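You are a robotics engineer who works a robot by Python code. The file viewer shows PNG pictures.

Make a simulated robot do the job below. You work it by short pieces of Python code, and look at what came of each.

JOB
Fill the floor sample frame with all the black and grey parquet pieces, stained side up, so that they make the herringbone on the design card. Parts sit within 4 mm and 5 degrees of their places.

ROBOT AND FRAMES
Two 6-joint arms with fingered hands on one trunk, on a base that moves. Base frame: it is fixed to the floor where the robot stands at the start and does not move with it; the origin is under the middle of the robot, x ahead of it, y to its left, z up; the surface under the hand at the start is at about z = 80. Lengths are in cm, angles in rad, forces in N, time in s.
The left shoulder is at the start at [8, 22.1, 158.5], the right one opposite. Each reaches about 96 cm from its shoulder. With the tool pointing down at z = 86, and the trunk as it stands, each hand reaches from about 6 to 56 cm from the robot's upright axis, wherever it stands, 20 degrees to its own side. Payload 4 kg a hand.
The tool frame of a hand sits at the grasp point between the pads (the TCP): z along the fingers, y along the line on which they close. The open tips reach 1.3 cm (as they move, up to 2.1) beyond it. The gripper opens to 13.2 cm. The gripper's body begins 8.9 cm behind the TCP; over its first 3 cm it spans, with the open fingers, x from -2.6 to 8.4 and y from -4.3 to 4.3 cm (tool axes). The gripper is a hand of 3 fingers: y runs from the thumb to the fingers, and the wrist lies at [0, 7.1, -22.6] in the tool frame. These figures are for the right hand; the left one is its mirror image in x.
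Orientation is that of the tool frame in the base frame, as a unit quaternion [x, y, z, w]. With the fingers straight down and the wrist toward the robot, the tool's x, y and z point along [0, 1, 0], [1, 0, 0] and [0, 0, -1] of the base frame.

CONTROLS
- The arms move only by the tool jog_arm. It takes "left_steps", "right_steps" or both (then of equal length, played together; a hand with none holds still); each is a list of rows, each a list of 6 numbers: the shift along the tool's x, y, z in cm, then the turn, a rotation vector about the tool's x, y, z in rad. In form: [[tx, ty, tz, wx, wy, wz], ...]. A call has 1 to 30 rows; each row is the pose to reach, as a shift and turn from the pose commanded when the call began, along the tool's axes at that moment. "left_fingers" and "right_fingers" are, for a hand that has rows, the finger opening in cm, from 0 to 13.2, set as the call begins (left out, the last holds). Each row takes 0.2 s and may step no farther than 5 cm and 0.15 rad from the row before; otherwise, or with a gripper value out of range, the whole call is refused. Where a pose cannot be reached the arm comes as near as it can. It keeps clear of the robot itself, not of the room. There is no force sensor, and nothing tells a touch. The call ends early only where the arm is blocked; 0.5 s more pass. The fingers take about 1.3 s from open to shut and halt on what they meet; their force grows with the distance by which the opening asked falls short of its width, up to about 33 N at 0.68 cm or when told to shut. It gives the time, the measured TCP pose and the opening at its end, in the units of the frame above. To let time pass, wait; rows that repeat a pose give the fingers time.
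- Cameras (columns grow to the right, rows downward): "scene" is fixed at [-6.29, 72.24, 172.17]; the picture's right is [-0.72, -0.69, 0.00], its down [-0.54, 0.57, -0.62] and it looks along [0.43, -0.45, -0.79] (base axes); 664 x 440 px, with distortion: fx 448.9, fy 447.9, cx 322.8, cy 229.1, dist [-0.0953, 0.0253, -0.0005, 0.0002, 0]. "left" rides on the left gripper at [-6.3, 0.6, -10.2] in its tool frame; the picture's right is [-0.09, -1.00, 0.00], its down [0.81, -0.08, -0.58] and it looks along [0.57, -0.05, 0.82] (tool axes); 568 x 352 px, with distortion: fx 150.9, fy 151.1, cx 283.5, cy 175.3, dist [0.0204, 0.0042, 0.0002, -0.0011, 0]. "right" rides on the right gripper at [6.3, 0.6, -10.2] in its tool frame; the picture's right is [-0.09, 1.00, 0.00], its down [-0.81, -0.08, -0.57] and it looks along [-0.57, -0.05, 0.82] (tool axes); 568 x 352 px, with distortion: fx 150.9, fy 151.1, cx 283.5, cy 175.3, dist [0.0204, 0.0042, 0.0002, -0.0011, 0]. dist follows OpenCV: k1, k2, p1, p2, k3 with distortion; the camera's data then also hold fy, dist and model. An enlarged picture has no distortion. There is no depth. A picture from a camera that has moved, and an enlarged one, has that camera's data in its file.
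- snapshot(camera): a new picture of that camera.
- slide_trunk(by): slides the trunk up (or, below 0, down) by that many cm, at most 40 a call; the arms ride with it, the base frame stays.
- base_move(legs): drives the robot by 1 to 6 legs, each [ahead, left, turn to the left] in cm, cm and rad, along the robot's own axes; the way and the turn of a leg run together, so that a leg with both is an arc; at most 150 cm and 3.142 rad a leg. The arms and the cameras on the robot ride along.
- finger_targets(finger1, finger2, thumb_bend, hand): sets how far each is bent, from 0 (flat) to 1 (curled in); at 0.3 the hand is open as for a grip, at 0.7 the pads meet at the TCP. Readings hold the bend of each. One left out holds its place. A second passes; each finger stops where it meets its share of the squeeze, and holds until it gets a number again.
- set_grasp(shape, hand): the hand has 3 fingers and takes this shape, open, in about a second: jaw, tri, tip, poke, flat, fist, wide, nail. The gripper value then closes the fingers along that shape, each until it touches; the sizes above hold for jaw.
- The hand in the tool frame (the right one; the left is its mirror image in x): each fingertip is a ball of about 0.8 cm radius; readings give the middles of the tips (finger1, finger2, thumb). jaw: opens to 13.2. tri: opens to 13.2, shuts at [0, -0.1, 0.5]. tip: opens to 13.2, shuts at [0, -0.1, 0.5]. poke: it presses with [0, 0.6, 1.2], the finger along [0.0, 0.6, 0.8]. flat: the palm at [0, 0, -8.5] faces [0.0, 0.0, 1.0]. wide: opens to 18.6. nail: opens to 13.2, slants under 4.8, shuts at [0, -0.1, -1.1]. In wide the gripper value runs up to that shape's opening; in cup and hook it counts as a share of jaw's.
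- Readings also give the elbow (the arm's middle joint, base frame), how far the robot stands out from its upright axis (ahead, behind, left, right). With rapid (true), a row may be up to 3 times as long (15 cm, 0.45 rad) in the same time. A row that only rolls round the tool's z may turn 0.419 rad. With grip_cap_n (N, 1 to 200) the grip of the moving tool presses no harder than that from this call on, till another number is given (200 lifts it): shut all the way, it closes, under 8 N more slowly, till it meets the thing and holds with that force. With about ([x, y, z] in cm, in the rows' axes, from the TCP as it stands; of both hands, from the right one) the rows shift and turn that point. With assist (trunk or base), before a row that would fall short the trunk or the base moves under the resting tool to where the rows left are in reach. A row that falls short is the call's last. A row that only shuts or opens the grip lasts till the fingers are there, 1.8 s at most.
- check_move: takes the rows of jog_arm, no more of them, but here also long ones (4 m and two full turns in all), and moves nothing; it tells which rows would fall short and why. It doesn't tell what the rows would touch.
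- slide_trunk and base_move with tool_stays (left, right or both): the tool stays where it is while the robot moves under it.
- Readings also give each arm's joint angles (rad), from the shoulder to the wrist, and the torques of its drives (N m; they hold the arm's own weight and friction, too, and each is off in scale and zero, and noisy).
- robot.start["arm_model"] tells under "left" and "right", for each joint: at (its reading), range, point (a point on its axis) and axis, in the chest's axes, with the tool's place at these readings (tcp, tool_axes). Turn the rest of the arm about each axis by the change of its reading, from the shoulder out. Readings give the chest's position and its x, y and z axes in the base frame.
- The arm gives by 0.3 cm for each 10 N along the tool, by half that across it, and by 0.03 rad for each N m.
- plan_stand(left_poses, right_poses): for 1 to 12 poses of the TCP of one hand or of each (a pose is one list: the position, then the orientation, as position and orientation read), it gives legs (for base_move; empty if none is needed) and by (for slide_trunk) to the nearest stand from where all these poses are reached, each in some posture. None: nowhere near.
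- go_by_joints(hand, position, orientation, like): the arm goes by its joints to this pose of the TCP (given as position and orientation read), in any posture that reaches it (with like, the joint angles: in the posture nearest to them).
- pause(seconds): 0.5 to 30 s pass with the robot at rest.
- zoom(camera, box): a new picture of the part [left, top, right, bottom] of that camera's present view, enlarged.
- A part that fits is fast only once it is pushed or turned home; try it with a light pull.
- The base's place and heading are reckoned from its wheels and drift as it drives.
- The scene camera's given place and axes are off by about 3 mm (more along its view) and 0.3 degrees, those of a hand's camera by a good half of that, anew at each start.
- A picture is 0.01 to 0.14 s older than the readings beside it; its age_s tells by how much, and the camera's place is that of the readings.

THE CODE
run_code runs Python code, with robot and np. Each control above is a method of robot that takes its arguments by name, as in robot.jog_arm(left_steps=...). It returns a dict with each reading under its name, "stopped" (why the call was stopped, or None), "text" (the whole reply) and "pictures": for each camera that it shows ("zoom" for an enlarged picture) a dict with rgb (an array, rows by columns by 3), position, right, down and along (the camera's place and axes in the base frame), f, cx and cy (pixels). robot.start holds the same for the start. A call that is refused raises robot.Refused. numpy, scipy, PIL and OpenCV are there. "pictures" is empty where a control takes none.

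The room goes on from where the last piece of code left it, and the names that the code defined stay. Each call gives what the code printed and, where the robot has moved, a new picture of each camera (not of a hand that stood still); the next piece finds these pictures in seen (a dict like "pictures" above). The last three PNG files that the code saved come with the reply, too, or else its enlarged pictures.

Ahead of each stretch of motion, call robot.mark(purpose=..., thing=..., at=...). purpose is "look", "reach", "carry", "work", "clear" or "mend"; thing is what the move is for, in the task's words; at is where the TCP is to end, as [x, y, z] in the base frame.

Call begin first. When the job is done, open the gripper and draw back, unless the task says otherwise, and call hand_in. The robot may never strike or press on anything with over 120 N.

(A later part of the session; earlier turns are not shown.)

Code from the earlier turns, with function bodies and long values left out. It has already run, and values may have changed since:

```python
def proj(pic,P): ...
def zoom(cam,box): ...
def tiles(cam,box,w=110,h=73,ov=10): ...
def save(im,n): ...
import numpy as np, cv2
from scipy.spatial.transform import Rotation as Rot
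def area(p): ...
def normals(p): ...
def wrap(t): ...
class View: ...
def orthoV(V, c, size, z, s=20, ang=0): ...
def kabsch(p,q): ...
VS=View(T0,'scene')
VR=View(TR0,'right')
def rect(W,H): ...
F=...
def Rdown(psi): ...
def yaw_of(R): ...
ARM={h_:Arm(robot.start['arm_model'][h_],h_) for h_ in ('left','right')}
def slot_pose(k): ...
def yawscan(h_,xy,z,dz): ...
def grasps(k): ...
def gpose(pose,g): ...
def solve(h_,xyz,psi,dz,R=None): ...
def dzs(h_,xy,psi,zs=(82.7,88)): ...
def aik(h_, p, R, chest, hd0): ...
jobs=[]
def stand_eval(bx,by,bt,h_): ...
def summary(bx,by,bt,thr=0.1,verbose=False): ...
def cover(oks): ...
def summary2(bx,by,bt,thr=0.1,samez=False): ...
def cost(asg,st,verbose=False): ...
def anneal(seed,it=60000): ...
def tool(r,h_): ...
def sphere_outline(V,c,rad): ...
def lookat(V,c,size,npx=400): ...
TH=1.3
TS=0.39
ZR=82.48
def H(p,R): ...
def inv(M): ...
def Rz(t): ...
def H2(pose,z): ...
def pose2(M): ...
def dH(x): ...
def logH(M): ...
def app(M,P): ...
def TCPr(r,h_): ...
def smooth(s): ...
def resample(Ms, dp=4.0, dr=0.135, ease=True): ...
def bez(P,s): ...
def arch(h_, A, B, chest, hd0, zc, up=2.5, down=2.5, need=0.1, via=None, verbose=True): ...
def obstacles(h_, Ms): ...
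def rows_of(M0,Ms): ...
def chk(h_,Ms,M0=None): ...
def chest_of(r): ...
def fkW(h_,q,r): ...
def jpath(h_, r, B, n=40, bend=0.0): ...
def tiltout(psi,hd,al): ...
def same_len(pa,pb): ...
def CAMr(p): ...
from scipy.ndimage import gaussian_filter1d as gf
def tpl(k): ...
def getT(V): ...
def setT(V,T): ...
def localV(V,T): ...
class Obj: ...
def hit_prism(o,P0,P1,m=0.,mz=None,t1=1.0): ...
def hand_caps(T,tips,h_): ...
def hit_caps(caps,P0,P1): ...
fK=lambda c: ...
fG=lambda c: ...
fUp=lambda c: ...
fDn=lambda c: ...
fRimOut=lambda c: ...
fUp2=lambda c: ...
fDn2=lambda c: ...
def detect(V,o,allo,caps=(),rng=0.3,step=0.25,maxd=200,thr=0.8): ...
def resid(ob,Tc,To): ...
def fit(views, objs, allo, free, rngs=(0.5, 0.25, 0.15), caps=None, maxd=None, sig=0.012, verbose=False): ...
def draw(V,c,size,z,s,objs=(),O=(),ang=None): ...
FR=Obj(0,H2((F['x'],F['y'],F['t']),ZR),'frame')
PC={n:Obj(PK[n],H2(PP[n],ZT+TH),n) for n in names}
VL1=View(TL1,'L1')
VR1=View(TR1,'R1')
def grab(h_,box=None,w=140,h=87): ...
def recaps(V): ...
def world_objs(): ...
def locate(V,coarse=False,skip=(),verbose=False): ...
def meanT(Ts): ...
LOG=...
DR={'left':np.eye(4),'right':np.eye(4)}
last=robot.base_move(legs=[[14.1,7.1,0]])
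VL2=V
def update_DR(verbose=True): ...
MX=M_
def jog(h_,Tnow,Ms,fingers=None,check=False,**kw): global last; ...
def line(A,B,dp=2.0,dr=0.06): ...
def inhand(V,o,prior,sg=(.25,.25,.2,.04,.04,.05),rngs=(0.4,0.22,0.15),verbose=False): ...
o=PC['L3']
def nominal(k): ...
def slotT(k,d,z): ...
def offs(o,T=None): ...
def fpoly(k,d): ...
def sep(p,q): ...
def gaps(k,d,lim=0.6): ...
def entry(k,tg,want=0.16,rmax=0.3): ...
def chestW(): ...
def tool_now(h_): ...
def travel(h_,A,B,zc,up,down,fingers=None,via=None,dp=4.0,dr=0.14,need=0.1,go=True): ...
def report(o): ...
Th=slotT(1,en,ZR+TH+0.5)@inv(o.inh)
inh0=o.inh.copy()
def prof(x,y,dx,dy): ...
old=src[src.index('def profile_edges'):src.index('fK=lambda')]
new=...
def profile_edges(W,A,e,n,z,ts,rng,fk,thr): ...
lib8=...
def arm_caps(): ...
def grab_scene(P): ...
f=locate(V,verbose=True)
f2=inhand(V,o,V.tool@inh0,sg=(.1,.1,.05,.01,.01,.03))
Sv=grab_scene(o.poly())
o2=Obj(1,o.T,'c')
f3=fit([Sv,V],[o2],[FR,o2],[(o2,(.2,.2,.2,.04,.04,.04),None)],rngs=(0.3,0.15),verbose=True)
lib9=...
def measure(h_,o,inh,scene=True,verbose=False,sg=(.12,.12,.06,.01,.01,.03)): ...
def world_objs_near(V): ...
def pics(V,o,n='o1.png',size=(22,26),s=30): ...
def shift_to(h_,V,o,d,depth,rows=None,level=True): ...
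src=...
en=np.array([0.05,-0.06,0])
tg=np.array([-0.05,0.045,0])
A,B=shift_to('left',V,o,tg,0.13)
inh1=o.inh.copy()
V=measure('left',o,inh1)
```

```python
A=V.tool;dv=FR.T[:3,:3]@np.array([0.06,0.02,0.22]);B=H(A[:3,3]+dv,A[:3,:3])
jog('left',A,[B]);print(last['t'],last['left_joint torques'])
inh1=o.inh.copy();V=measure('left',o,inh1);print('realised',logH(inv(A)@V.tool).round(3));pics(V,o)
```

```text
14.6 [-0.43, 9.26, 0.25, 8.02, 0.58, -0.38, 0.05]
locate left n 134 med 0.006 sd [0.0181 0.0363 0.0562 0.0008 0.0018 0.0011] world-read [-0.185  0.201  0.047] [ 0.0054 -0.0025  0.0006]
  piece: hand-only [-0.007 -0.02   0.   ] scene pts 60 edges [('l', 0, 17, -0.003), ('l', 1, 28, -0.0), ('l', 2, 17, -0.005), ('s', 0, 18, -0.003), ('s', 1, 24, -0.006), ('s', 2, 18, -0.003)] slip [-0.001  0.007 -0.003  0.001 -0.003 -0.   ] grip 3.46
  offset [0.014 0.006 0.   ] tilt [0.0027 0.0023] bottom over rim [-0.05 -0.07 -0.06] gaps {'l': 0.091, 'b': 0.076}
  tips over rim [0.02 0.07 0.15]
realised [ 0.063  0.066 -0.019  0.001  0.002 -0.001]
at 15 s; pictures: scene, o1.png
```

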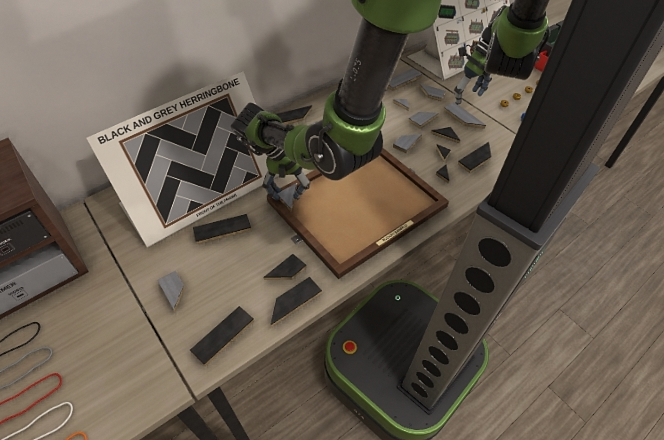

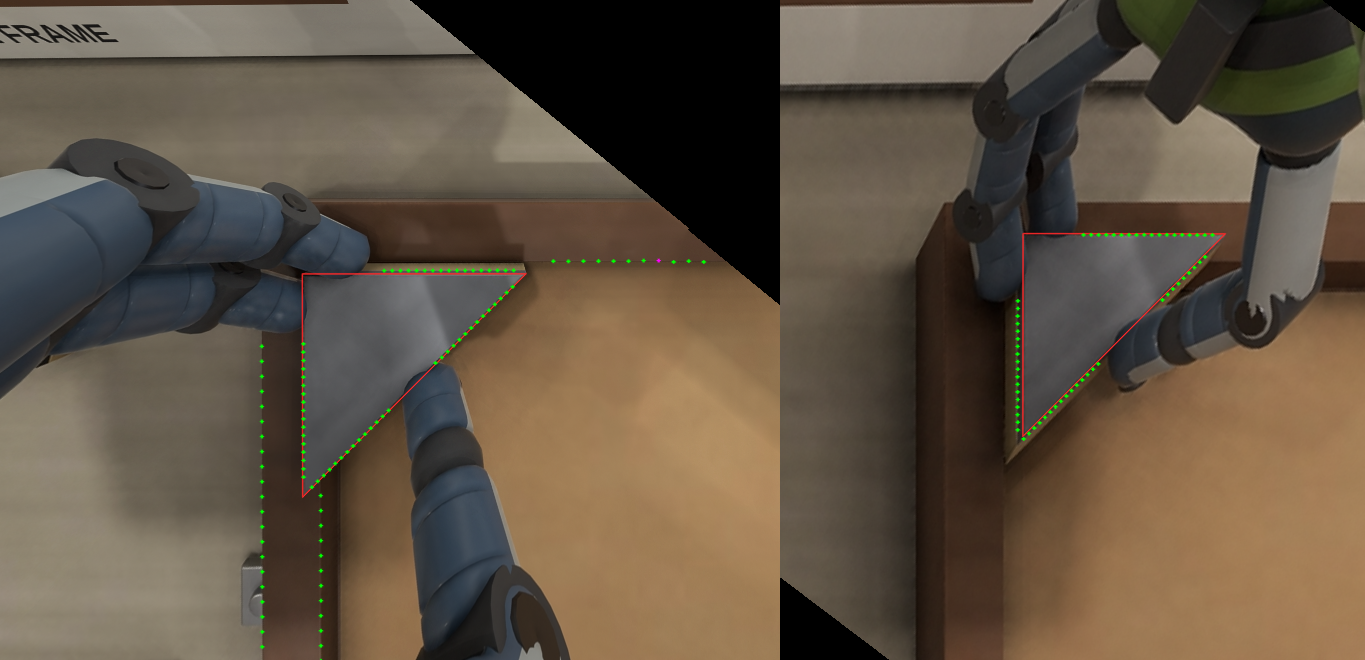

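```python
lib10=r'''
def settle_measure(h_,o,scene=True,V=None):
    o.held=True;pri=slotT(o.k,offs(o),ZR);o.T=pri.copy();allo=[FR]+list(PC.values())
    if V is None: V=grab(h_);f=locate(V)
    vs=[V];Sv=None
    if scene: Sv=grab_scene(o.poly());vs.append(Sv)
    f2=fit(vs,[o],allo,[(o,(.2,.2,0,0,0,.03),pri)],rngs=(0.3,0.2,0.15))
    o.held=False;o.placed=True;V.O=V.f['O']+(f2['O'] if f2 else []);V.Sv=Sv
    if f2: print('  laid',o.name,o.k,'sd',f2['sd'][0][[0,1,5]].round(3),'edges',[(x['V'].name[0],x['i'],len(x['r']),round(float(np.median(x['r'])),3)) for x in f2['O']])
    d=offs(o);print('  offset',d.round(3),'gaps',gaps(o.k,d));return V
'''
open('lib10.py','w').write(lib10);exec(lib10)
robot.mark(purpose='clear',thing='large grey corner triangle',at=V.tool[:3,3].tolist())
jog('left',V.tool,[V.tool],fingers=4.9);print(last['t'],last['left_grip_width'])
V=settle_measure('left',o);pics(V,o)
save(zoom('left',[220,85,360,225])['rgb'],'o2.png')
```

```text
15.7 4.91
locate left n 141 med 0.006 sd [0.0188 0.0358 0.055  0.0008 0.0017 0.0011] world-read [-0.186  0.199  0.046] [ 0.0049 -0.0022  0.0005]
  laid L3 1 sd [0.119 0.161 0.003] edges [('l', 1, 35, 0.001), ('s', 1, 25, -0.125)]
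  offset [ 0.04  -0.019  0.01 ] gaps {'l': 0.096, 'b': 0.059}
at 16 s; pictures: scene, left, o1.png, o2.png
```

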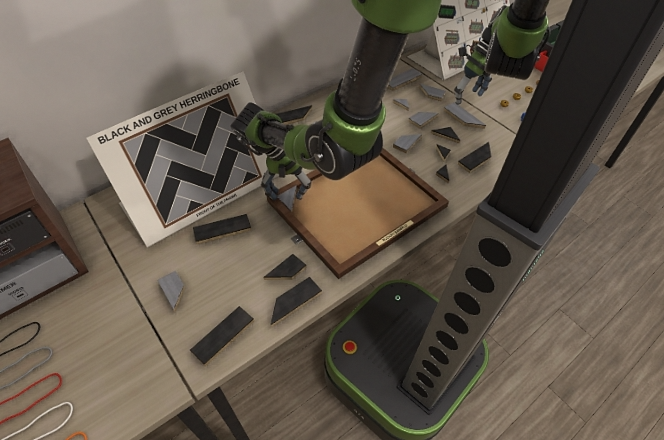

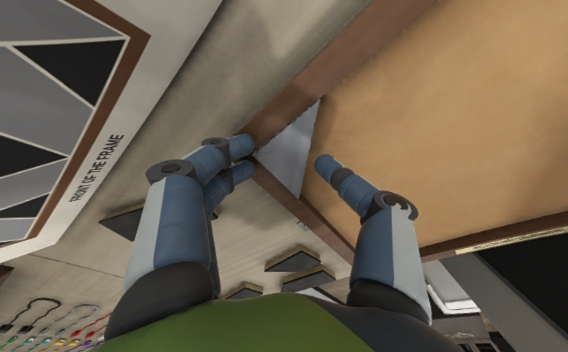

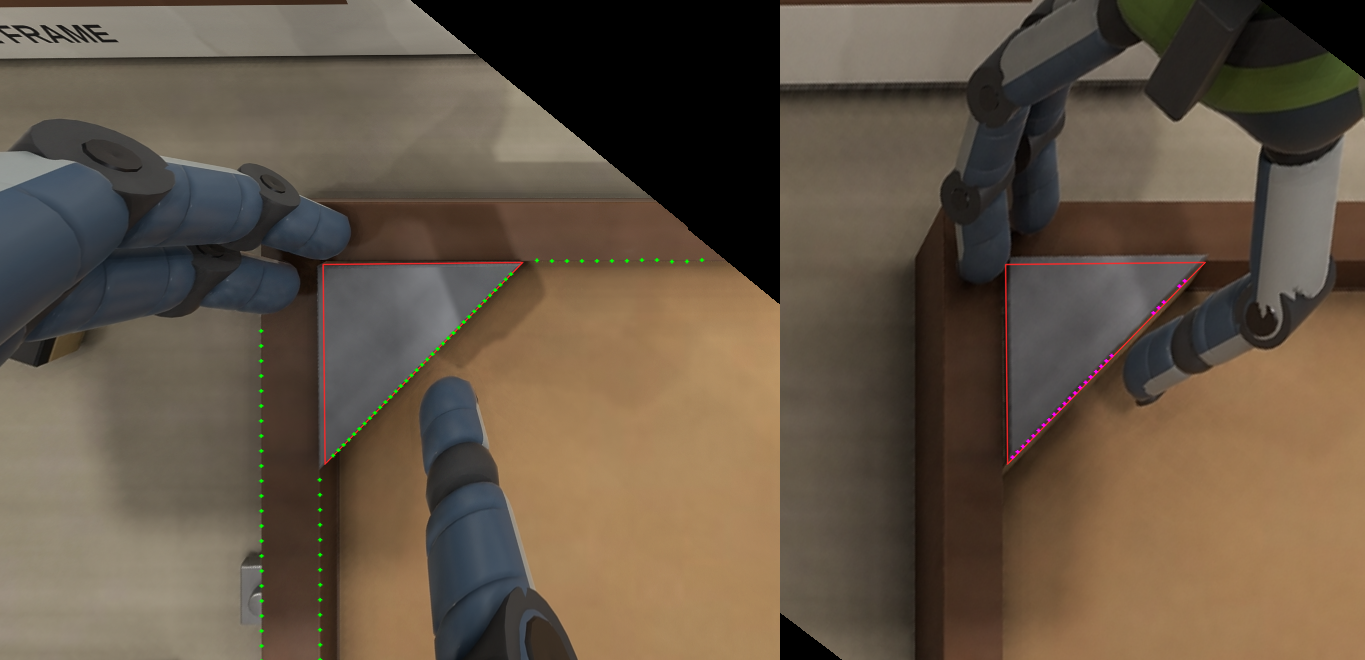

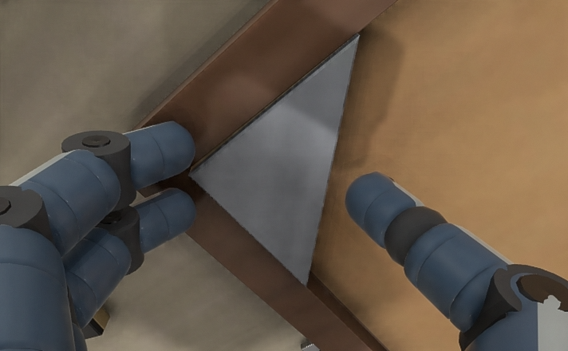

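```python
o.T=slotT(1,[0,0,0],ZR+0.25)
f2=fit([V,V.Sv],[o],[o],[(o,(.2,.2,.3,.05,.05,.03),None)],rngs=(0.3,0.2,0.12),verbose=True);report(o);print(o.poly()[:,2]-ZR,f2['sd'])
V.O=f2['O'];pics(V,o,size=(12,14),s=55)
save(zoom('scene',[255,180,315,220])['rgb'],'o2.png')
```

```text
left L3 far 0 24 -0.004 0.001
   left L3 far 1 35 -0.006 0.002
   left L3 near 2 22 -0.012 0.001
   scene L3 near 0 22 -0.008 0.004
   scene L3 near 1 32 -0.004 0.002
   scene L3 far 2 24 -0.002 0.003
  offset [-0.021  0.007  0.011] tilt [ 0.0002 -0.0003] bottom over rim [-0.97 -0.97 -0.97] gaps {'l': 0.033, 'b': 0.027}
[0.32836636 0.32725028 0.33029089] [[0.00624556 0.00661709 0.00883534 0.00469638 0.00593674 0.00155698]]
at 16 s; pictures: o1.png, o2.png
```

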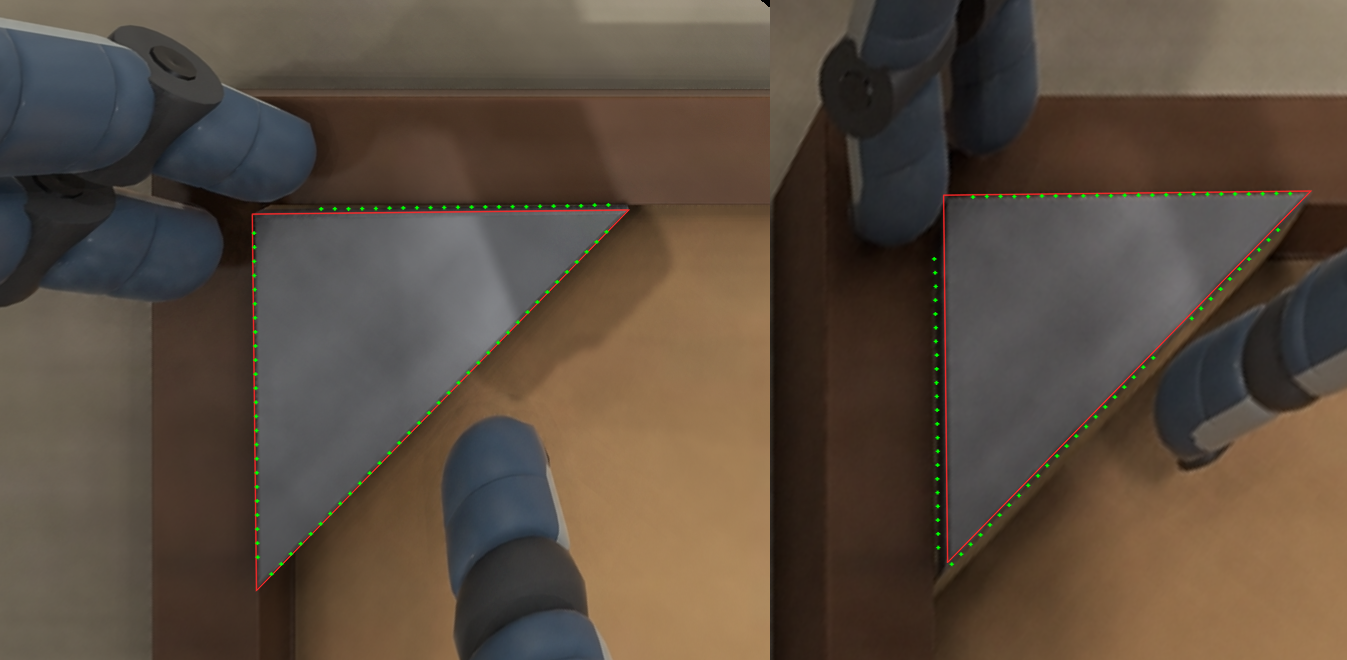

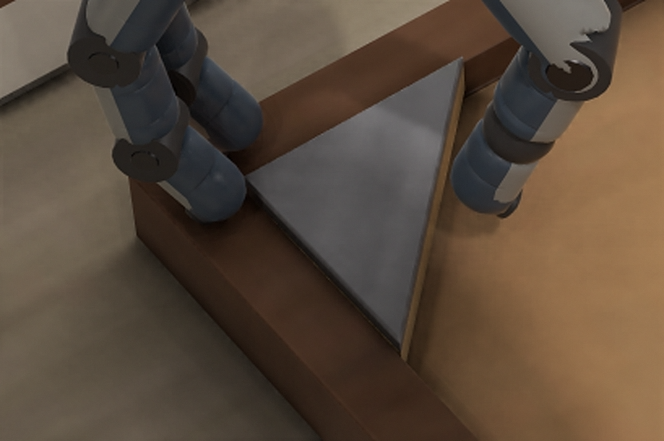

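```python
Sf=View(tiles('scene',[280,140,450,275]));setT(Sf,getT(VS))
Vf=View(tiles('left',[300,0,568,250],w=140,h=87));setT(Vf,getT(V))
c=app(FR.T,[-5,3,0])[:2];ang=F['t']+np.pi/2
def hp(im):
    g=np.log(im.astype(np.float32).mean(2)+1);return cv2.GaussianBlur(g,(0,0),1.5)-cv2.GaussianBlur(g,(0,0),14)
a_=hp(orthoV(Sf,c,(22,26),81.3,25,ang)[0]);b_=hp(orthoV(Vf,c,(22,26),81.3,25,ang)[0])
save(np.clip(np.hstack([a_,b_])*4000+128,0,255).astype(np.uint8),'o1.png')
# side of the piece in the scene view, as an upright strip
p=tpl(1);A,B=p[1],p[2];W=localV(V.Sv,o.T);ts=np.linspace(-0.05,1.05,900);zs=np.linspace(0.5,-2.5,300)
P=np.concatenate([np.broadcast_to((A+ts[:,None]*(B-A))[None],(300,900,2)),np.broadcast_to(zs[:,None,None],(300,900,1))],-1)
im=np.ascontiguousarray(np.clip(W.sample(P)[0]*1.6,0,255).astype(np.uint8))
for z_ in (0,-TS,-TH,-TH-0.33): cv2.line(im,(0,int((0.5-z_)*100)),(60,int((0.5-z_)*100)),(255,0,0),1)
save(im,'o2.png')
save(zoom('left',[300,60,350,120])['rgb'],'o3.png')
```

```text
at 16 s; pictures: o1.png, o2.png, o3.png
```

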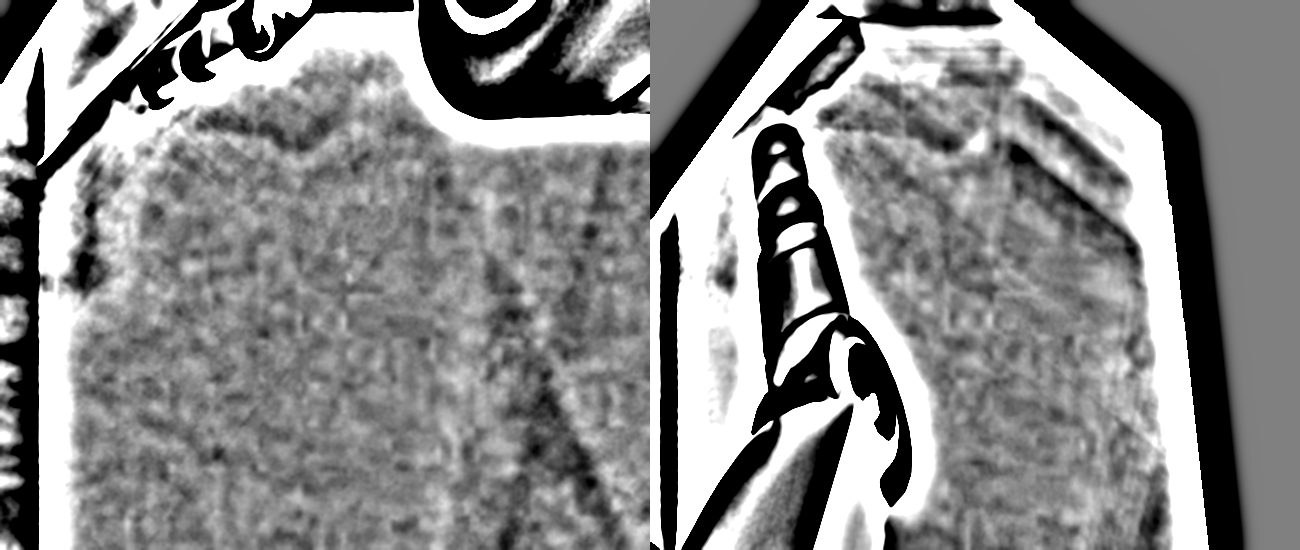

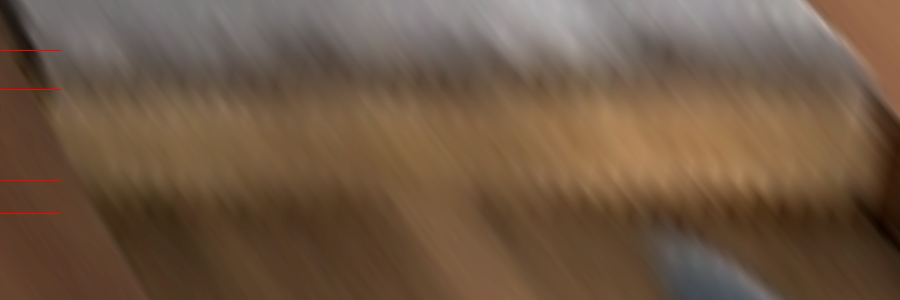

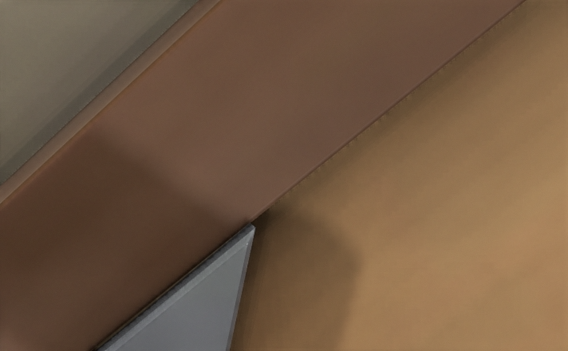

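```python
def strip(V,T,A,B,zs=(0.4,-2.6),marks=(0,-0.39,-1.3,-1.6),w=600):
    W=localV(V,T);ts=np.linspace(-0.1,1.1,w);z=np.linspace(zs[0],zs[1],int((zs[0]-zs[1])*80))
    P=np.concatenate([np.broadcast_to((A+ts[:,None]*(B-A))[None],(len(z),w,2)),np.broadcast_to(z[:,None,None],(len(z),w,1))],-1)
    im=np.ascontiguousarray(np.clip(W.sample(P)[0]*1.5,0,255).astype(np.uint8))
    for z_ in marks:
        for x0 in (0,w//2): cv2.line(im,(x0,int((zs[0]-z_)*80)),(x0+30,int((zs[0]-z_)*80)),(255,0,0),1)
    n=normals(np.array([A,B,A*0]))[0];d=W.p-np.r_[(A+B)/2,0];cv2.putText(im,'%.2f'%(d[:2]@n/d[2]),(5,15),0,0.5,(255,255,255));return im
def side(V,n,i): p=tpl(PC[n].k);return strip(V,PC[n].T,p[i],p[(i+1)%len(p)])
po=rect(F['W']+2*F['rw'],F['H']+2*F['rw'])
ims=[side(VL1,'L2',0),side(VL1,'L5',1),side(VL2,'L6',3),side(V,'L4',0),side(VR,'R15',2),side(VR1,'R13',1),strip(VS,FR.T,po[0],po[1],marks=(0,-2.2,-2.5)),strip(VL2,FR.T,po[3],po[0],marks=(0,-2.2,-2.5))]
save(np.vstack([np.hstack(ims[i:i+2]) for i in range(0,8,2)]),'o1.png')
```

```text
at 16 s; pictures: o1.png
```

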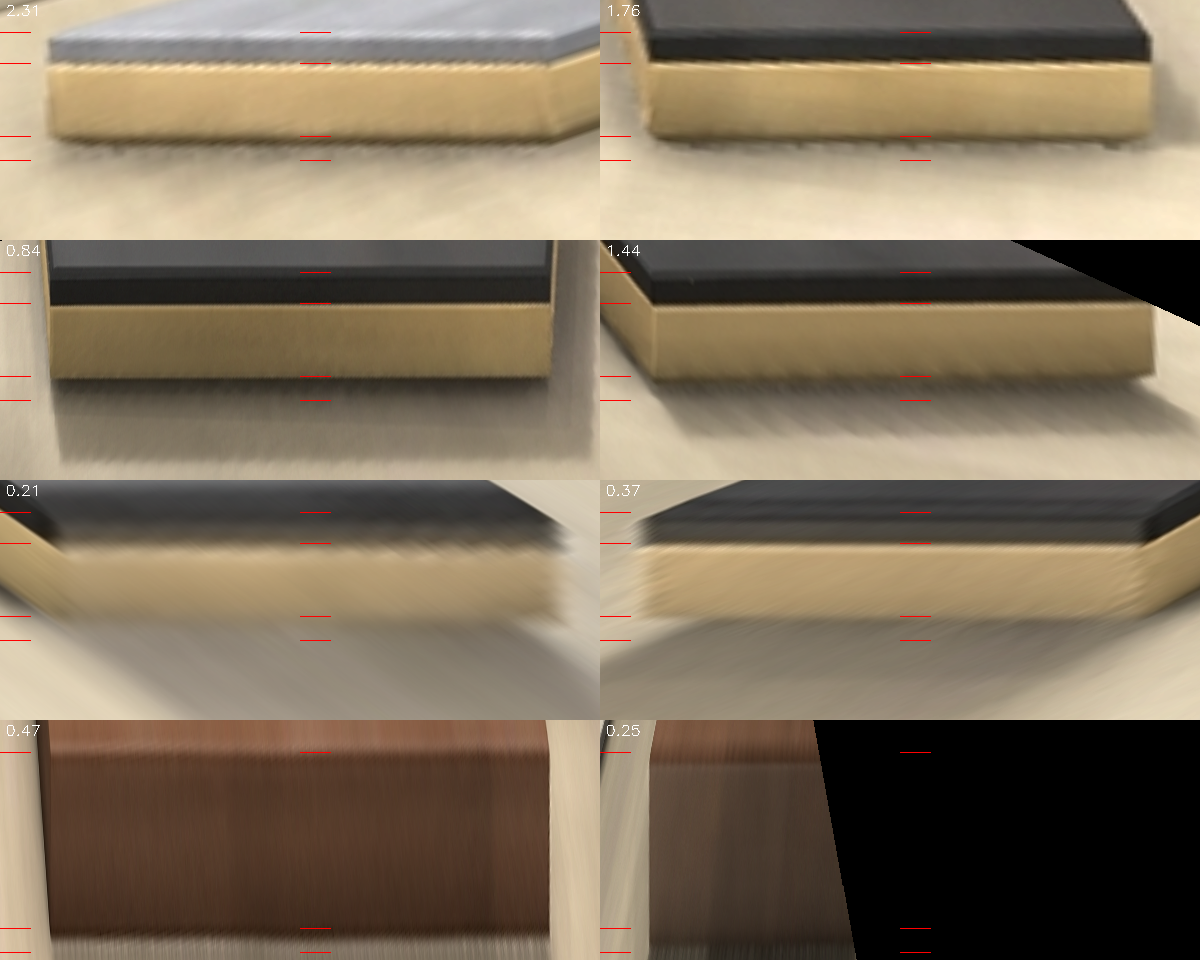

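```python
TH=1.4;ZT=80.172;ZP=82.81;GZ=ZT+TH+0.37
lib11=r'''
def report(o):
    d=offs(o);E=Rot.from_matrix((inv(FR.T)@o.T)[:3,:3]).as_rotvec();zb=o.poly(-TH)[:,2]-ZP
    print('  offset',d.round(3),'tilt',E[:2].round(4),'bottom over laid tops',zb.round(2),'gaps',gaps(o.k,d));return d
def grip_of(k,gi):
    c,hd,w=grasps(k)[gi];p=tpl(k)
    if len(p)==4 and area(p)<40:
        # short trapezoid: keep all tips on the parallel part
        t=np.array([-np.sin(hd),np.cos(hd)]);s=p@t;sg=1 if s.max()>-s.min() else -1;sq=(s*sg).min()
        c=c-t*(c@t)+t*sg*(sq+(2.9 if gi==0 else 3.3))
    return c,hd,w
def rekey(n,k,yaw):
    # view piece n as slot k's template (the turn of a rectangle that is nearest to yaw)
    o=PC[n];P=o.poly()[:,:2];best=[]
    for r in range(len(P)):
        po,er=kabsch(tpl(k),np.roll(P,r,0))
        if er<0.02: best.append(po)
    po=min(best,key=lambda p:abs(wrap(p[2]-yaw)));o.k=k;o.T=H2(po,ZT+TH);return o
def setup(j):
    n,k,gi,best=jobs[j][:4];o=rekey(n,k,best[2]);o.g=grip_of(k,gi);return o
def grip_pose(o,dz=0.):
    xy,psi=gpose(pose2(o.T),o.g);return H(np.r_[xy,GZ+dz],Rdown(psi))
def finger_room(o,op):
    T=grip_pose(o);best=9
    for tp in ([1.2,op/2+1.0,0],[-1.2,op/2+1.0,0],[0,-op/2-1.1,0]):
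        c=app(T,tp)[:2]
        for q in [FR]+list(PC.values()):
            if q is o or getattr(q,'placed',False): continue
            for p,_,_ in q.prisms():
                p=app(q.T,np.c_[p,np.zeros(len(p))])[:,:2];e=np.roll(p,-1,0)-p;t=np.clip(((c-p)*e).sum(1)/(e*e).sum(1),0,1)
                best=min(best,np.linalg.norm(p+t[:,None]*e-c,axis=1).min()-0.95)
    return round(float(best),2)
def err(A,B): return np.r_[A[:3,3]-B[:3,3],Rot.from_matrix(A[:3,:3]@B[:3,:3].T).as_rotvec()].round(3)
def reach(h_,o,A,thing,up=2.0,zc=86.5,op=None,via=None,go=True,hov=2.2):
    op=op or o.g[2]+1.8;Th=grip_pose(o,hov);print('finger room',finger_room(o,op))
    if go: robot.mark(purpose='reach',thing=thing,at=grip_pose(o)[:3,3].tolist())
    travel(h_,A,Th,zc,up,0.8,fingers=op,via=via,go=go)
    if not go: return
    return hover_look(h_,o,Th)
def hover_look(h_,o,Th=None):
    V=grab(h_);f=locate(V)
    if Th is not None: print('  hover err',err(V.tool,Th))
    p0=o.T.copy();f2=fit([V],[o],[FR]+list(PC.values()),[(o,(.1,.1,0,0,0,.02),p0)],rngs=(0.3,0.15));print('  piece refit',f2['x'][0][[0,1,5]].round(3),f2['n'],round(f2['med'],3));V.O=f['O'];V.Sv=None
    return V
def pick(h_,o,V,cap=10):
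    Tg=grip_pose(o);A=V.tool;d=logH(inv(A)@Tg)
    jog(h_,A,[A@dH(d*np.array([a,a,s,a,a,a])) for a,s in ((0.7,0.35),(1,0.8),(1,1))],check=True)
    V=grab(h_);locate(V);e=err(V.tool,Tg);print('  grip pose err',e)
    if np.abs(e[:2]).max()>0.3 or abs(e[2])>0.12: print('NOT CLOSED');return V
    return close(h_,o,V,cap)
def close(h_,o,V,cap=10):
    Tb=V.tool;jog(h_,Tb,[Tb],fingers=0.0,grip_cap_n=cap);o.held=True;p0=o.T.copy()
    V=grab(h_);f=locate(V);print('  grip',last[h_+'_grip_width'],'hand moved',err(V.tool,Tb))
    f2=inhand(V,o,p0,sg=(.25,.25,.03,.004,.004,.05));V.O=f['O']+f2['O'];V.Sv=None;return V
def carry(h_,o,V,thing,tg,en=None,zc=87.3,hov=0.55,via=None,go=True,A=None,up=2.5):
    o.tg=np.array(tg,float);o.en=entry(o.k,o.tg) if en is None else np.array(en,float);print('entry',o.en.round(2),gaps(o.k,o.en),'target',gaps(o.k,o.tg))
    Th=slotT(o.k,o.en,ZP+TH+hov)@inv(o.inh)
    if go: robot.mark(purpose='carry',thing=thing,at=(slotT(o.k,o.tg,ZP+TH-0.15)@inv(o.inh))[:3,3].tolist())
    travel(h_,V.tool if A is None else A,Th,zc,up,1.2,go=go)
    if not go: return
    V=measure(h_,o,o.inh.copy());print('  hover err',err(V.tool,Th));return V
def lower(h_,o,V,d,depth=0.15,fr=(0.6,1)):
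    B=slotT(o.k,d,ZP+TH-depth)@inv(o.inh);A=V.tool;x=logH(inv(A)@B)
    jog(h_,A,[A@dH(x*np.array([min(1,s*1.6)]*2+[s]+[min(1,s*1.6)]*3)) for s in fr])
    V=measure(h_,o,o.inh.copy());print('  asked',x.round(3),'err',err(V.tool,B),'torq',last[h_+'_joint torques']);return V
def release(h_,o,V,thing,extra=1.1):
    robot.mark(purpose='clear',thing=thing,at=V.tool[:3,3].tolist())
    d0=offs(o);jog(h_,V.tool,[V.tool],fingers=o.g[2]+extra)
    V=laid(h_,o);print('  shift on release',(offs(o)-d0).round(3));return V
def laid(h_,o,V=None):
    o.held=True;pri=slotT(o.k,offs(o),ZP);o.T=pri.copy();allo=[FR]+list(PC.values())
    if V is None: V=grab(h_);f=locate(V)
    Sv=grab_scene(o.poly());vs=[V,Sv];al=[q for q in allo if q.k]
    f2=fit(vs,[o],al,[(o,(.2,.2,.15,.03,.03,.03),pri)],rngs=(0.3,0.2,0.15));print('  free fit: top',(o.poly()[:,2]-ZP).round(2),'sd z',f2['sd'][0][2:5].round(3))
    o.T=pri.copy();f2=fit(vs,[o],al,[(o,(.2,.2,0,0,0,.03),pri)],rngs=(0.3,0.2,0.15))
    o.held=False;o.placed=True;V.O=V.f['O']+f2['O'];V.Sv=Sv
    print('  laid',o.name,o.k,'sd',f2['sd'][0][[0,1,5]].round(3),'edges',[(x['V'].name[0],x['i'],len(x['r']),round(float(np.median(x['r'])),3)) for x in f2['O']])
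    d=offs(o);print('  offset',d.round(3),'gaps',gaps(o.k,d));return V
def pics(V,o,n='o1.png',size=(20,24),s=32):
    c=o.T[:2,3];z=o.T[2,3];im=draw(V,c,size,z,s,[o],V.O)
    if V.Sv is not None: im=np.hstack([im,draw(V.Sv,c,(size[0],size[1]*0.75),z,s,[o],V.O)])
    save(im,n)
'''
open('lib11.py','w').write(lib11);exec(lib11)
src=open('lib9.py').read().replace("print('  tips over rim',(app(V.tool,V.tips)[:,2]-0.8-ZR).round(2))","print('  tips over laid tops',(app(V.tool,V.tips)[:,2]-[0.86,0.86,0.96]-ZP).round(2))");exec(src)
o.T=slotT(1,offs(o),ZP);o.placed=True;o.held=False
o=setup(37);A=V.tool
V=reach('left',o,A,'long black trapezoid');pics(V,o)
```

```text
finger room 0.46
left turn -45 deg, tilt 0.12, margins 0.26 0.10 0.22, q7 0.72>-0.61, elbow z>121
rows 10 card, wall (6.0, 20.8) other hand 53.4 {}
locate left n 319 med 0.003 sd [0.024  0.0144 0.0136 0.0008 0.0016 0.0004] world-read [-0.022 -0.009  0.141] [-0.0019 -0.0006  0.0014]
  hover err [ 0.156 -0.091 -0.081 -0.005 -0.    -0.001]
  piece refit [ 0.002 -0.002  0.002] 132 0.003
at 19 s; pictures: scene, left, o1.png
```

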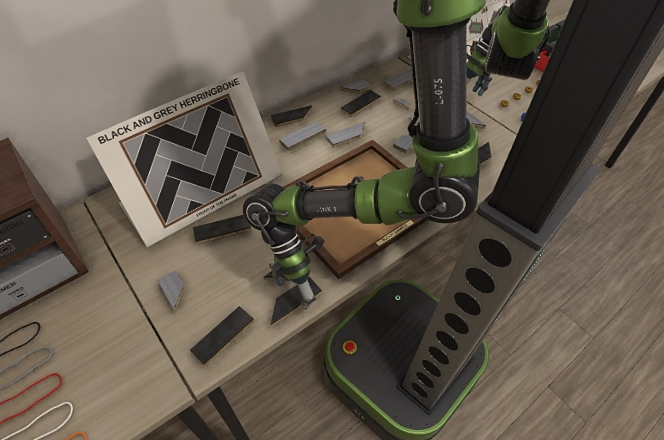

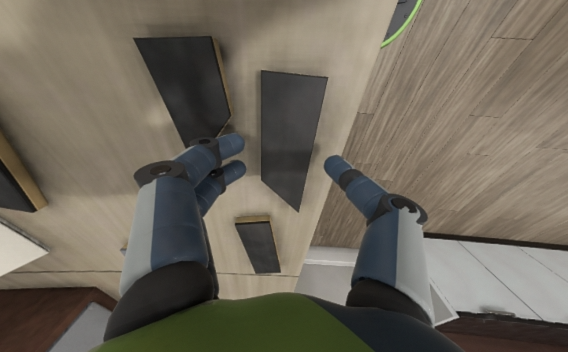

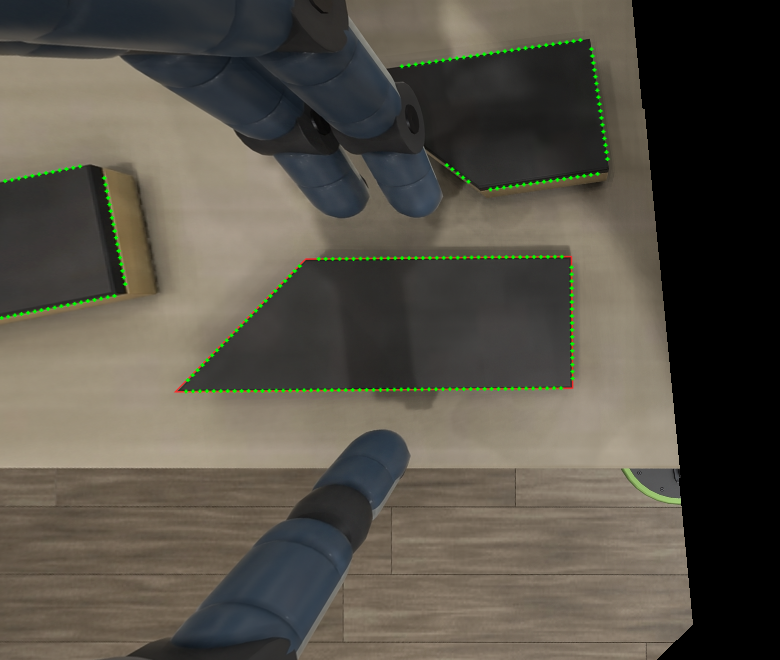

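```python
V=pick('left',o,V);pics(V,o);save(zoom('left',[190,100,380,218])['rgb'],'o2.png');print(last['left_fingertips'])
```

```text
locate left n 282 med 0.002 sd [0.0182 0.0127 0.0123 0.0008 0.0015 0.0005] world-read [-0.034  0.012  0.06 ] [ 0.0012 -0.0006 -0.0016]
  grip pose err [ 0.052  0.072  0.048  0.008  0.    -0.003]
locate left n 151 med 0.001 sd [0.0267 0.0229 0.0272 0.0013 0.0022 0.0008] world-read [-0.034  0.003  0.07 ] [ 0.0014  0.0007 -0.0012]
  grip 4.41 hand moved [-0.03  -0.009 -0.019  0.     0.001  0.   ]
piece L6 n 108 med 0.002 sd [0.0051 0.0086 0.0139 0.0024 0.0037 0.001 ] moved [ 0.013 -0.01   0.036 -0.001  0.     0.   ] top z 81.608 tips z [-0.13 -0.1   0.07]
[[-1.21, 3.04, 0.47], [1.28, 3.02, 0.47], [0.02, -3.06, 0.3]]
at 22 s; pictures: scene, left, o1.png, o2.png
```

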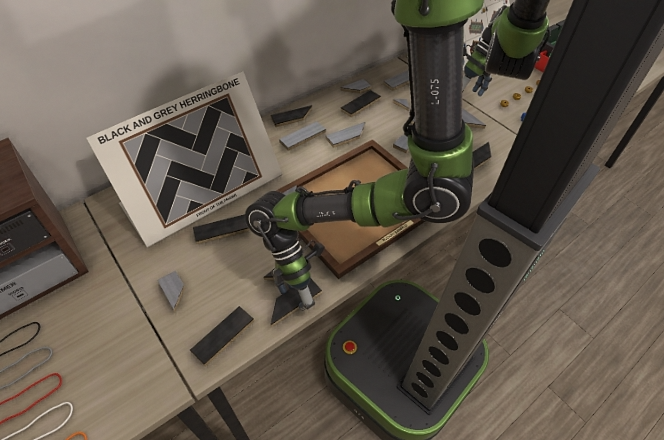

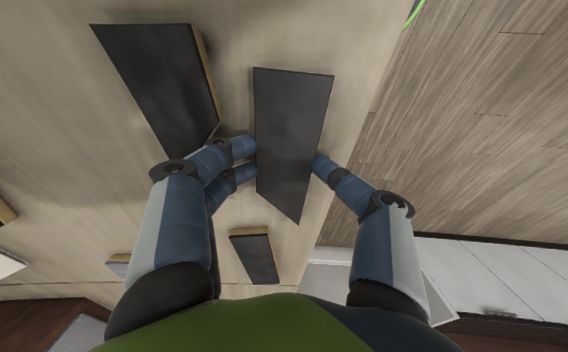

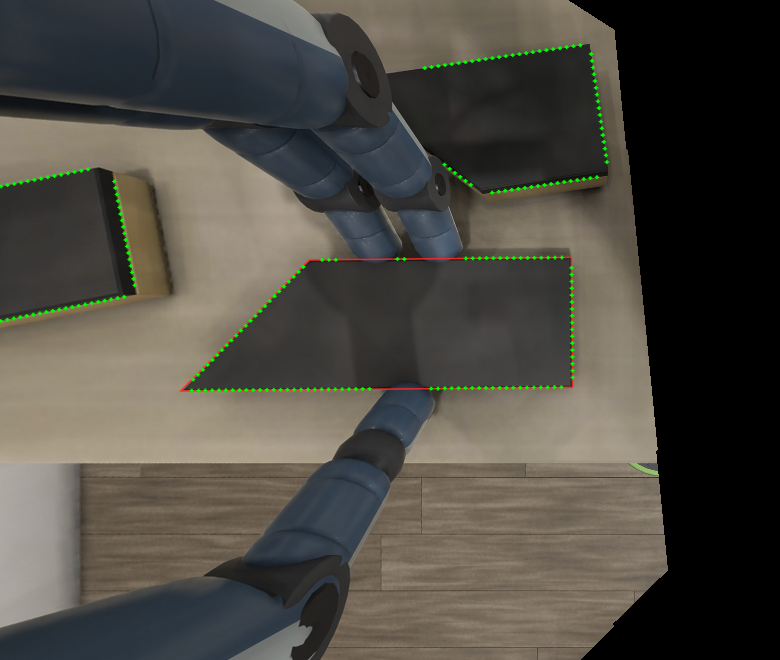

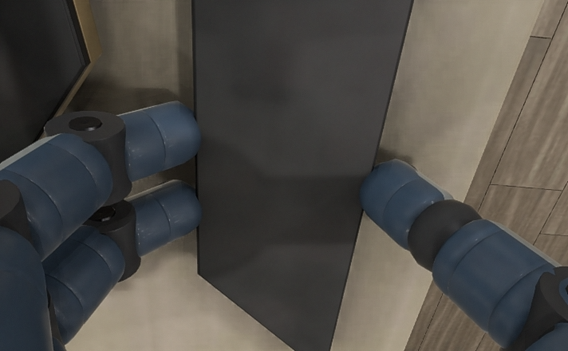

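```python
V=carry('left',o,V,'long black trapezoid',[-0.045,-0.02,0]);pics(V,o)
```

```text
entry [ 0.1  -0.08  0.  ] {'l': 0.173, 'b': 0.18, 1: 0.171} target {'l': 0.033, 'b': 0.12, 1: 0.03}
left turn 44 deg, tilt 0.16, margins 0.27 0.12 0.21, q7 -0.58>0.79, elbow z>121
rows 10 card, wall (10.2, 24.5) other hand 50.8 {}
locate left n 288 med 0.005 sd [0.0152 0.0097 0.0158 0.0005 0.0006 0.0004] world-read [-0.091  0.086  0.145] [-0.0011  0.001  -0.0004]
  piece: hand-only [ 0.04  -0.204 -0.008] scene pts 67 edges [('l', 0, 23, 0.016), ('l', 1, 46, -0.002), ('l', 2, 17, 0.085), ('l', 3, 20, -0.021), ('s', 0, 24, -0.001), ('s', 1, 33, 0.048), ('s', 3, 10, -0.005)] slip [-0.082 -0.061  0.081 -0.006  0.017 -0.005] grip 4.4
  offset [ 0.001 -0.274 -0.006] tilt [-0.0046  0.0093] bottom over laid tops [0.85 0.88 0.74 0.75] gaps {'l': 0.034, 'b': 0.388, 1: 0.222}
  tips over laid tops [1.13 1.13 1.11]
  hover err [-0.129  0.035  0.171 -0.008  0.    -0.001]
at 25 s; pictures: scene, left, o1.png
```

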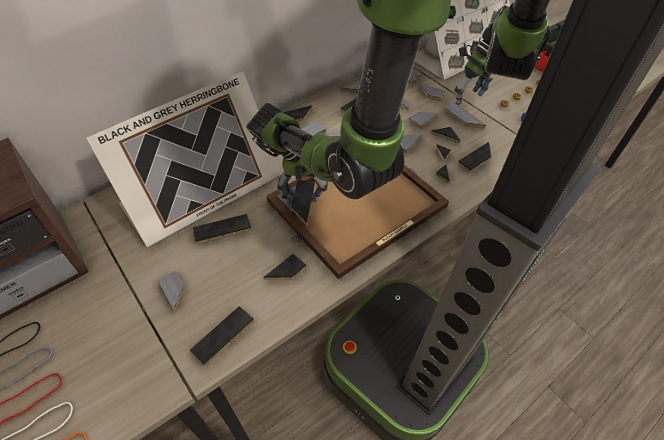

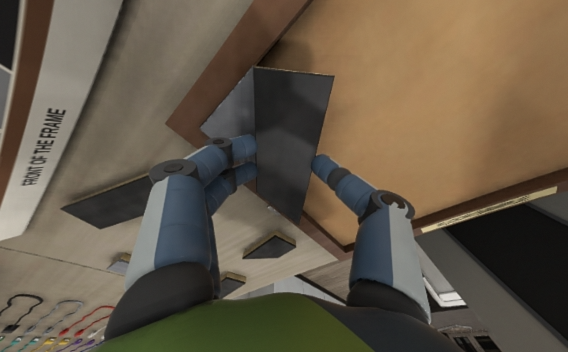

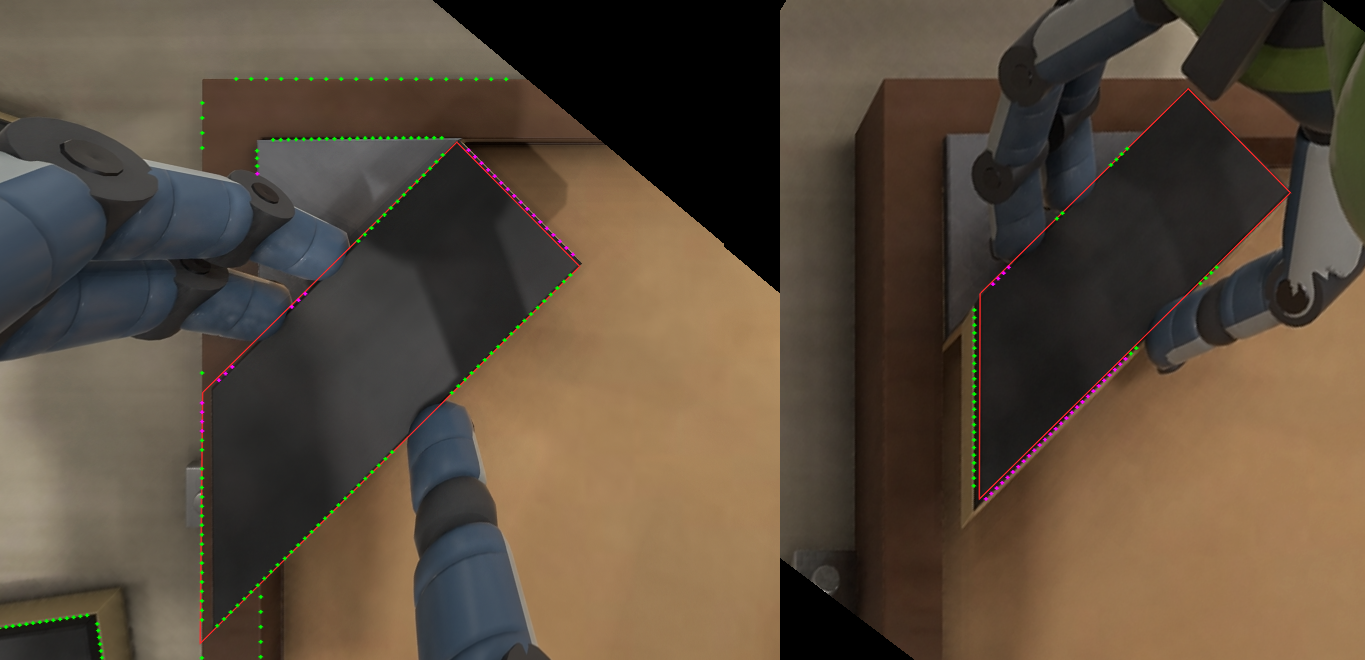

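```python
src=open('lib5.py').read()
old=src[src.index("        if tag=='far':"):src.index("        if tag=='floor'")]
new=r'''        if tag=='far':
            labs=np.array([backlabel(V.p,X(s),near,X0[0,2]) for s in (0.0,rng*0.6+0.03,rng+0.15)]);keep&=(labs==labs[0]).all(0)
            for j,l in enumerate(labs[0]):
                if l==0: fks[j]=fK if col=='k' else fG
                elif l==1: fks[j]=fKR if col=='k' else fG
                elif l==2 or l%2==1: keep[j]=False
                else:
                    c2=SL[l//2-10][0]
                    if c2==col: keep[j]=False
                    else: fks[j]=fUp if col=='k' else fDn
'''
src=src.replace(old,new).replace("def detect(",r'''fKR=lambda c:(c[:,0]-c[:,2])*2.5+c.mean(1)*0.5
def backlabel(P0,P1,objs,z0):
    # what lies behind each ray: 0 bare wood, 1 rim top, 2 rim side, 20+2k top of piece k, odd: its side
    lab=np.zeros(len(P1),int);best=np.full(len(P1),9.)
    for q in objs:
        a=app(inv(q.T),P0);d=app(inv(q.T),P1)-a
        for p,za,zb in q.prisms():
            N=normals(p);n=np.r_[np.c_[N,np.zeros(len(N))],[[0,0,1],[0,0,-1]]];c=np.r_[(N*p).sum(1),zb,-(za if q.k else -1.2)]
            den=d@n.T;den=np.where(np.abs(den)<1e-9,1e-9,den);t=(c-a@n.T)/den;tl=np.where(den<0,t,-1e9);lo=tl.max(1);hi=np.where(den>0,t,1e9).min(1)
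            m=(lo<hi)&(lo<best)&(lo>0);top=tl.argmax(1)==len(p);best[m]=lo[m]
            lab[m]=(np.where(top,20+2*q.k,21+2*q.k) if q.k else np.where(top,1,2))[m]
    return lab
def detect(''')
open('lib5.py','w').write(src);exec(src[src.index('fKR='):src.index('def resid')])
src=open('lib9.py').read().replace("print('  tips over rim',(app(V.tool,V.tips)[:,2]-0.8-ZR).round(2))","print('  tips over laid tops',(app(V.tool,V.tips)[:,2]-[0.86,0.86,0.96]-ZP).round(2))").replace("rngs=(0.35,0.2,0.15));d1","rngs=(0.2,0.15));d1");open('lib9.py','w').write(src);exec(src)
inh=o.inh@inv(dH(np.array([-0.082,-0.061,0.081,-0.006,0.017,-0.005])));LOG.pop()
V=measure('left',o,inh);pics(V,o)
```

```text
locate left n 265 med 0.003 sd [0.0183 0.0096 0.0157 0.0005 0.0006 0.0004] world-read [-0.08   0.087  0.142] [-0.0011  0.0013 -0.    ]
  piece: hand-only [ 0.075 -0.201 -0.001] scene pts 69 edges [('l', 1, 42, -0.0), ('l', 3, 14, -0.002), ('s', 0, 24, -0.0), ('s', 1, 33, -0.0), ('s', 3, 12, 0.0)] slip [ 0.007 -0.002 -0.014  0.005 -0.002  0.001] grip 4.4
  offset [ 0.08  -0.198  0.   ] tilt [ 0.0056 -0.0102] bottom over laid tops [0.66 0.62 0.78 0.77] gaps {'l': 0.158, 'b': 0.297, 1: 0.245}
  tips over laid tops [1.12 1.13 1.11]
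at 25 s; pictures: o1.png
```

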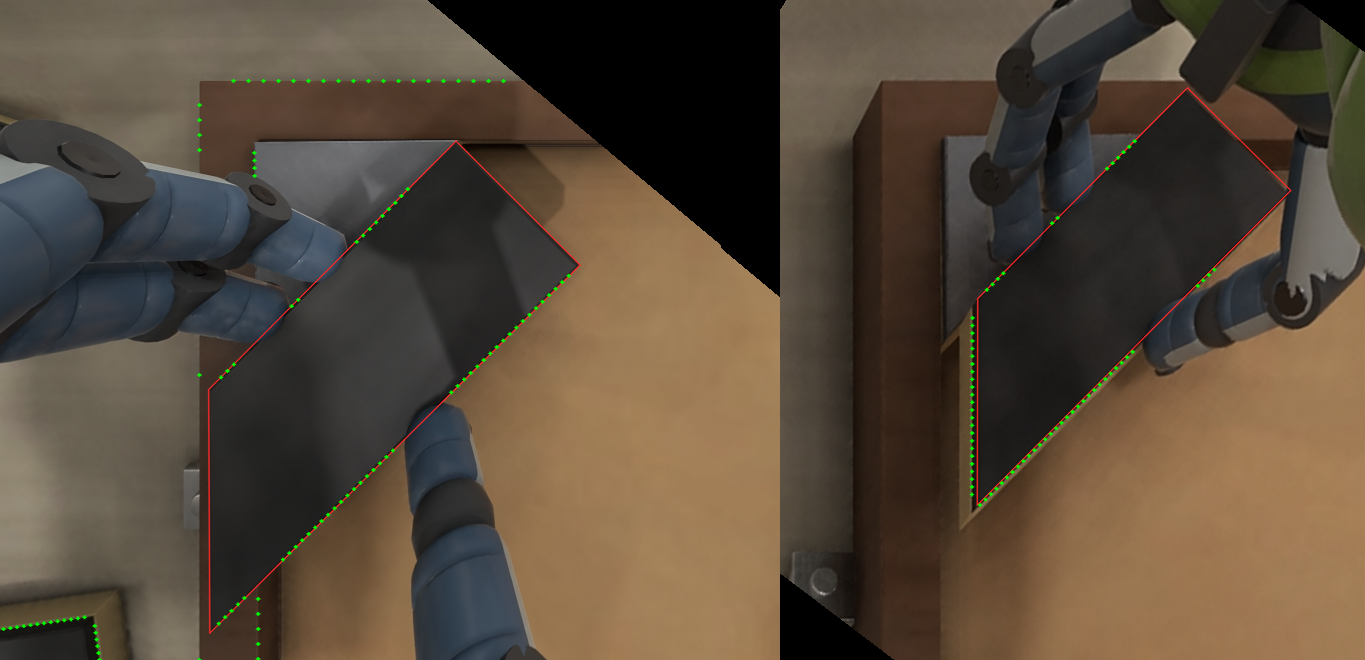

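```python
src=open('lib5.py').read().replace("if fac>0.06: L_.append","if fac>0.015: L_.append").replace("elif fac<0.02: L_.append((A,B,n,-BV","else: L_.append((A,B,n,-BV");open('lib5.py','w').write(src);exec(src[src.index('fKR='):src.index('def resid')])
V=lower('left',o,V,[0.04,-0.05,0]);pics(V,o)
```

```text
locate left n 253 med 0.003 sd [0.0185 0.0098 0.0165 0.0005 0.0006 0.0005] world-read [-0.07   0.082  0.048] [-0.0025  0.0026 -0.0017]
  piece: hand-only [-0.059  0.029 -0.   ] scene pts 69 edges [('l', 0, 24, 0.0), ('l', 1, 43, -0.002), ('l', 2, 17, -0.002), ('l', 3, 19, -0.006), ('s', 0, 24, -0.002), ('s', 1, 36, 0.0), ('s', 3, 9, 0.003)] slip [-0.015 -0.024  0.003 -0.001  0.008  0.   ] grip 4.4
  offset [-0.056  0.032  0.   ] tilt [0.0012 0.0091] bottom over laid tops [-0.14 -0.15 -0.23 -0.2 ] gaps {'l': 0.022, 'b': 0.067, 1: -0.013}
  tips over laid tops [0.24 0.27 0.2 ]
  asked [-0.083  0.139  0.854 -0.003  0.011  0.   ] err [ 0.116  0.062 -0.035  0.001 -0.003  0.   ] torq [-0.23, 7.97, 0.34, 8.21, 0.39, -0.28, 0.04]
at 25 s; pictures: scene, left, o1.png
```

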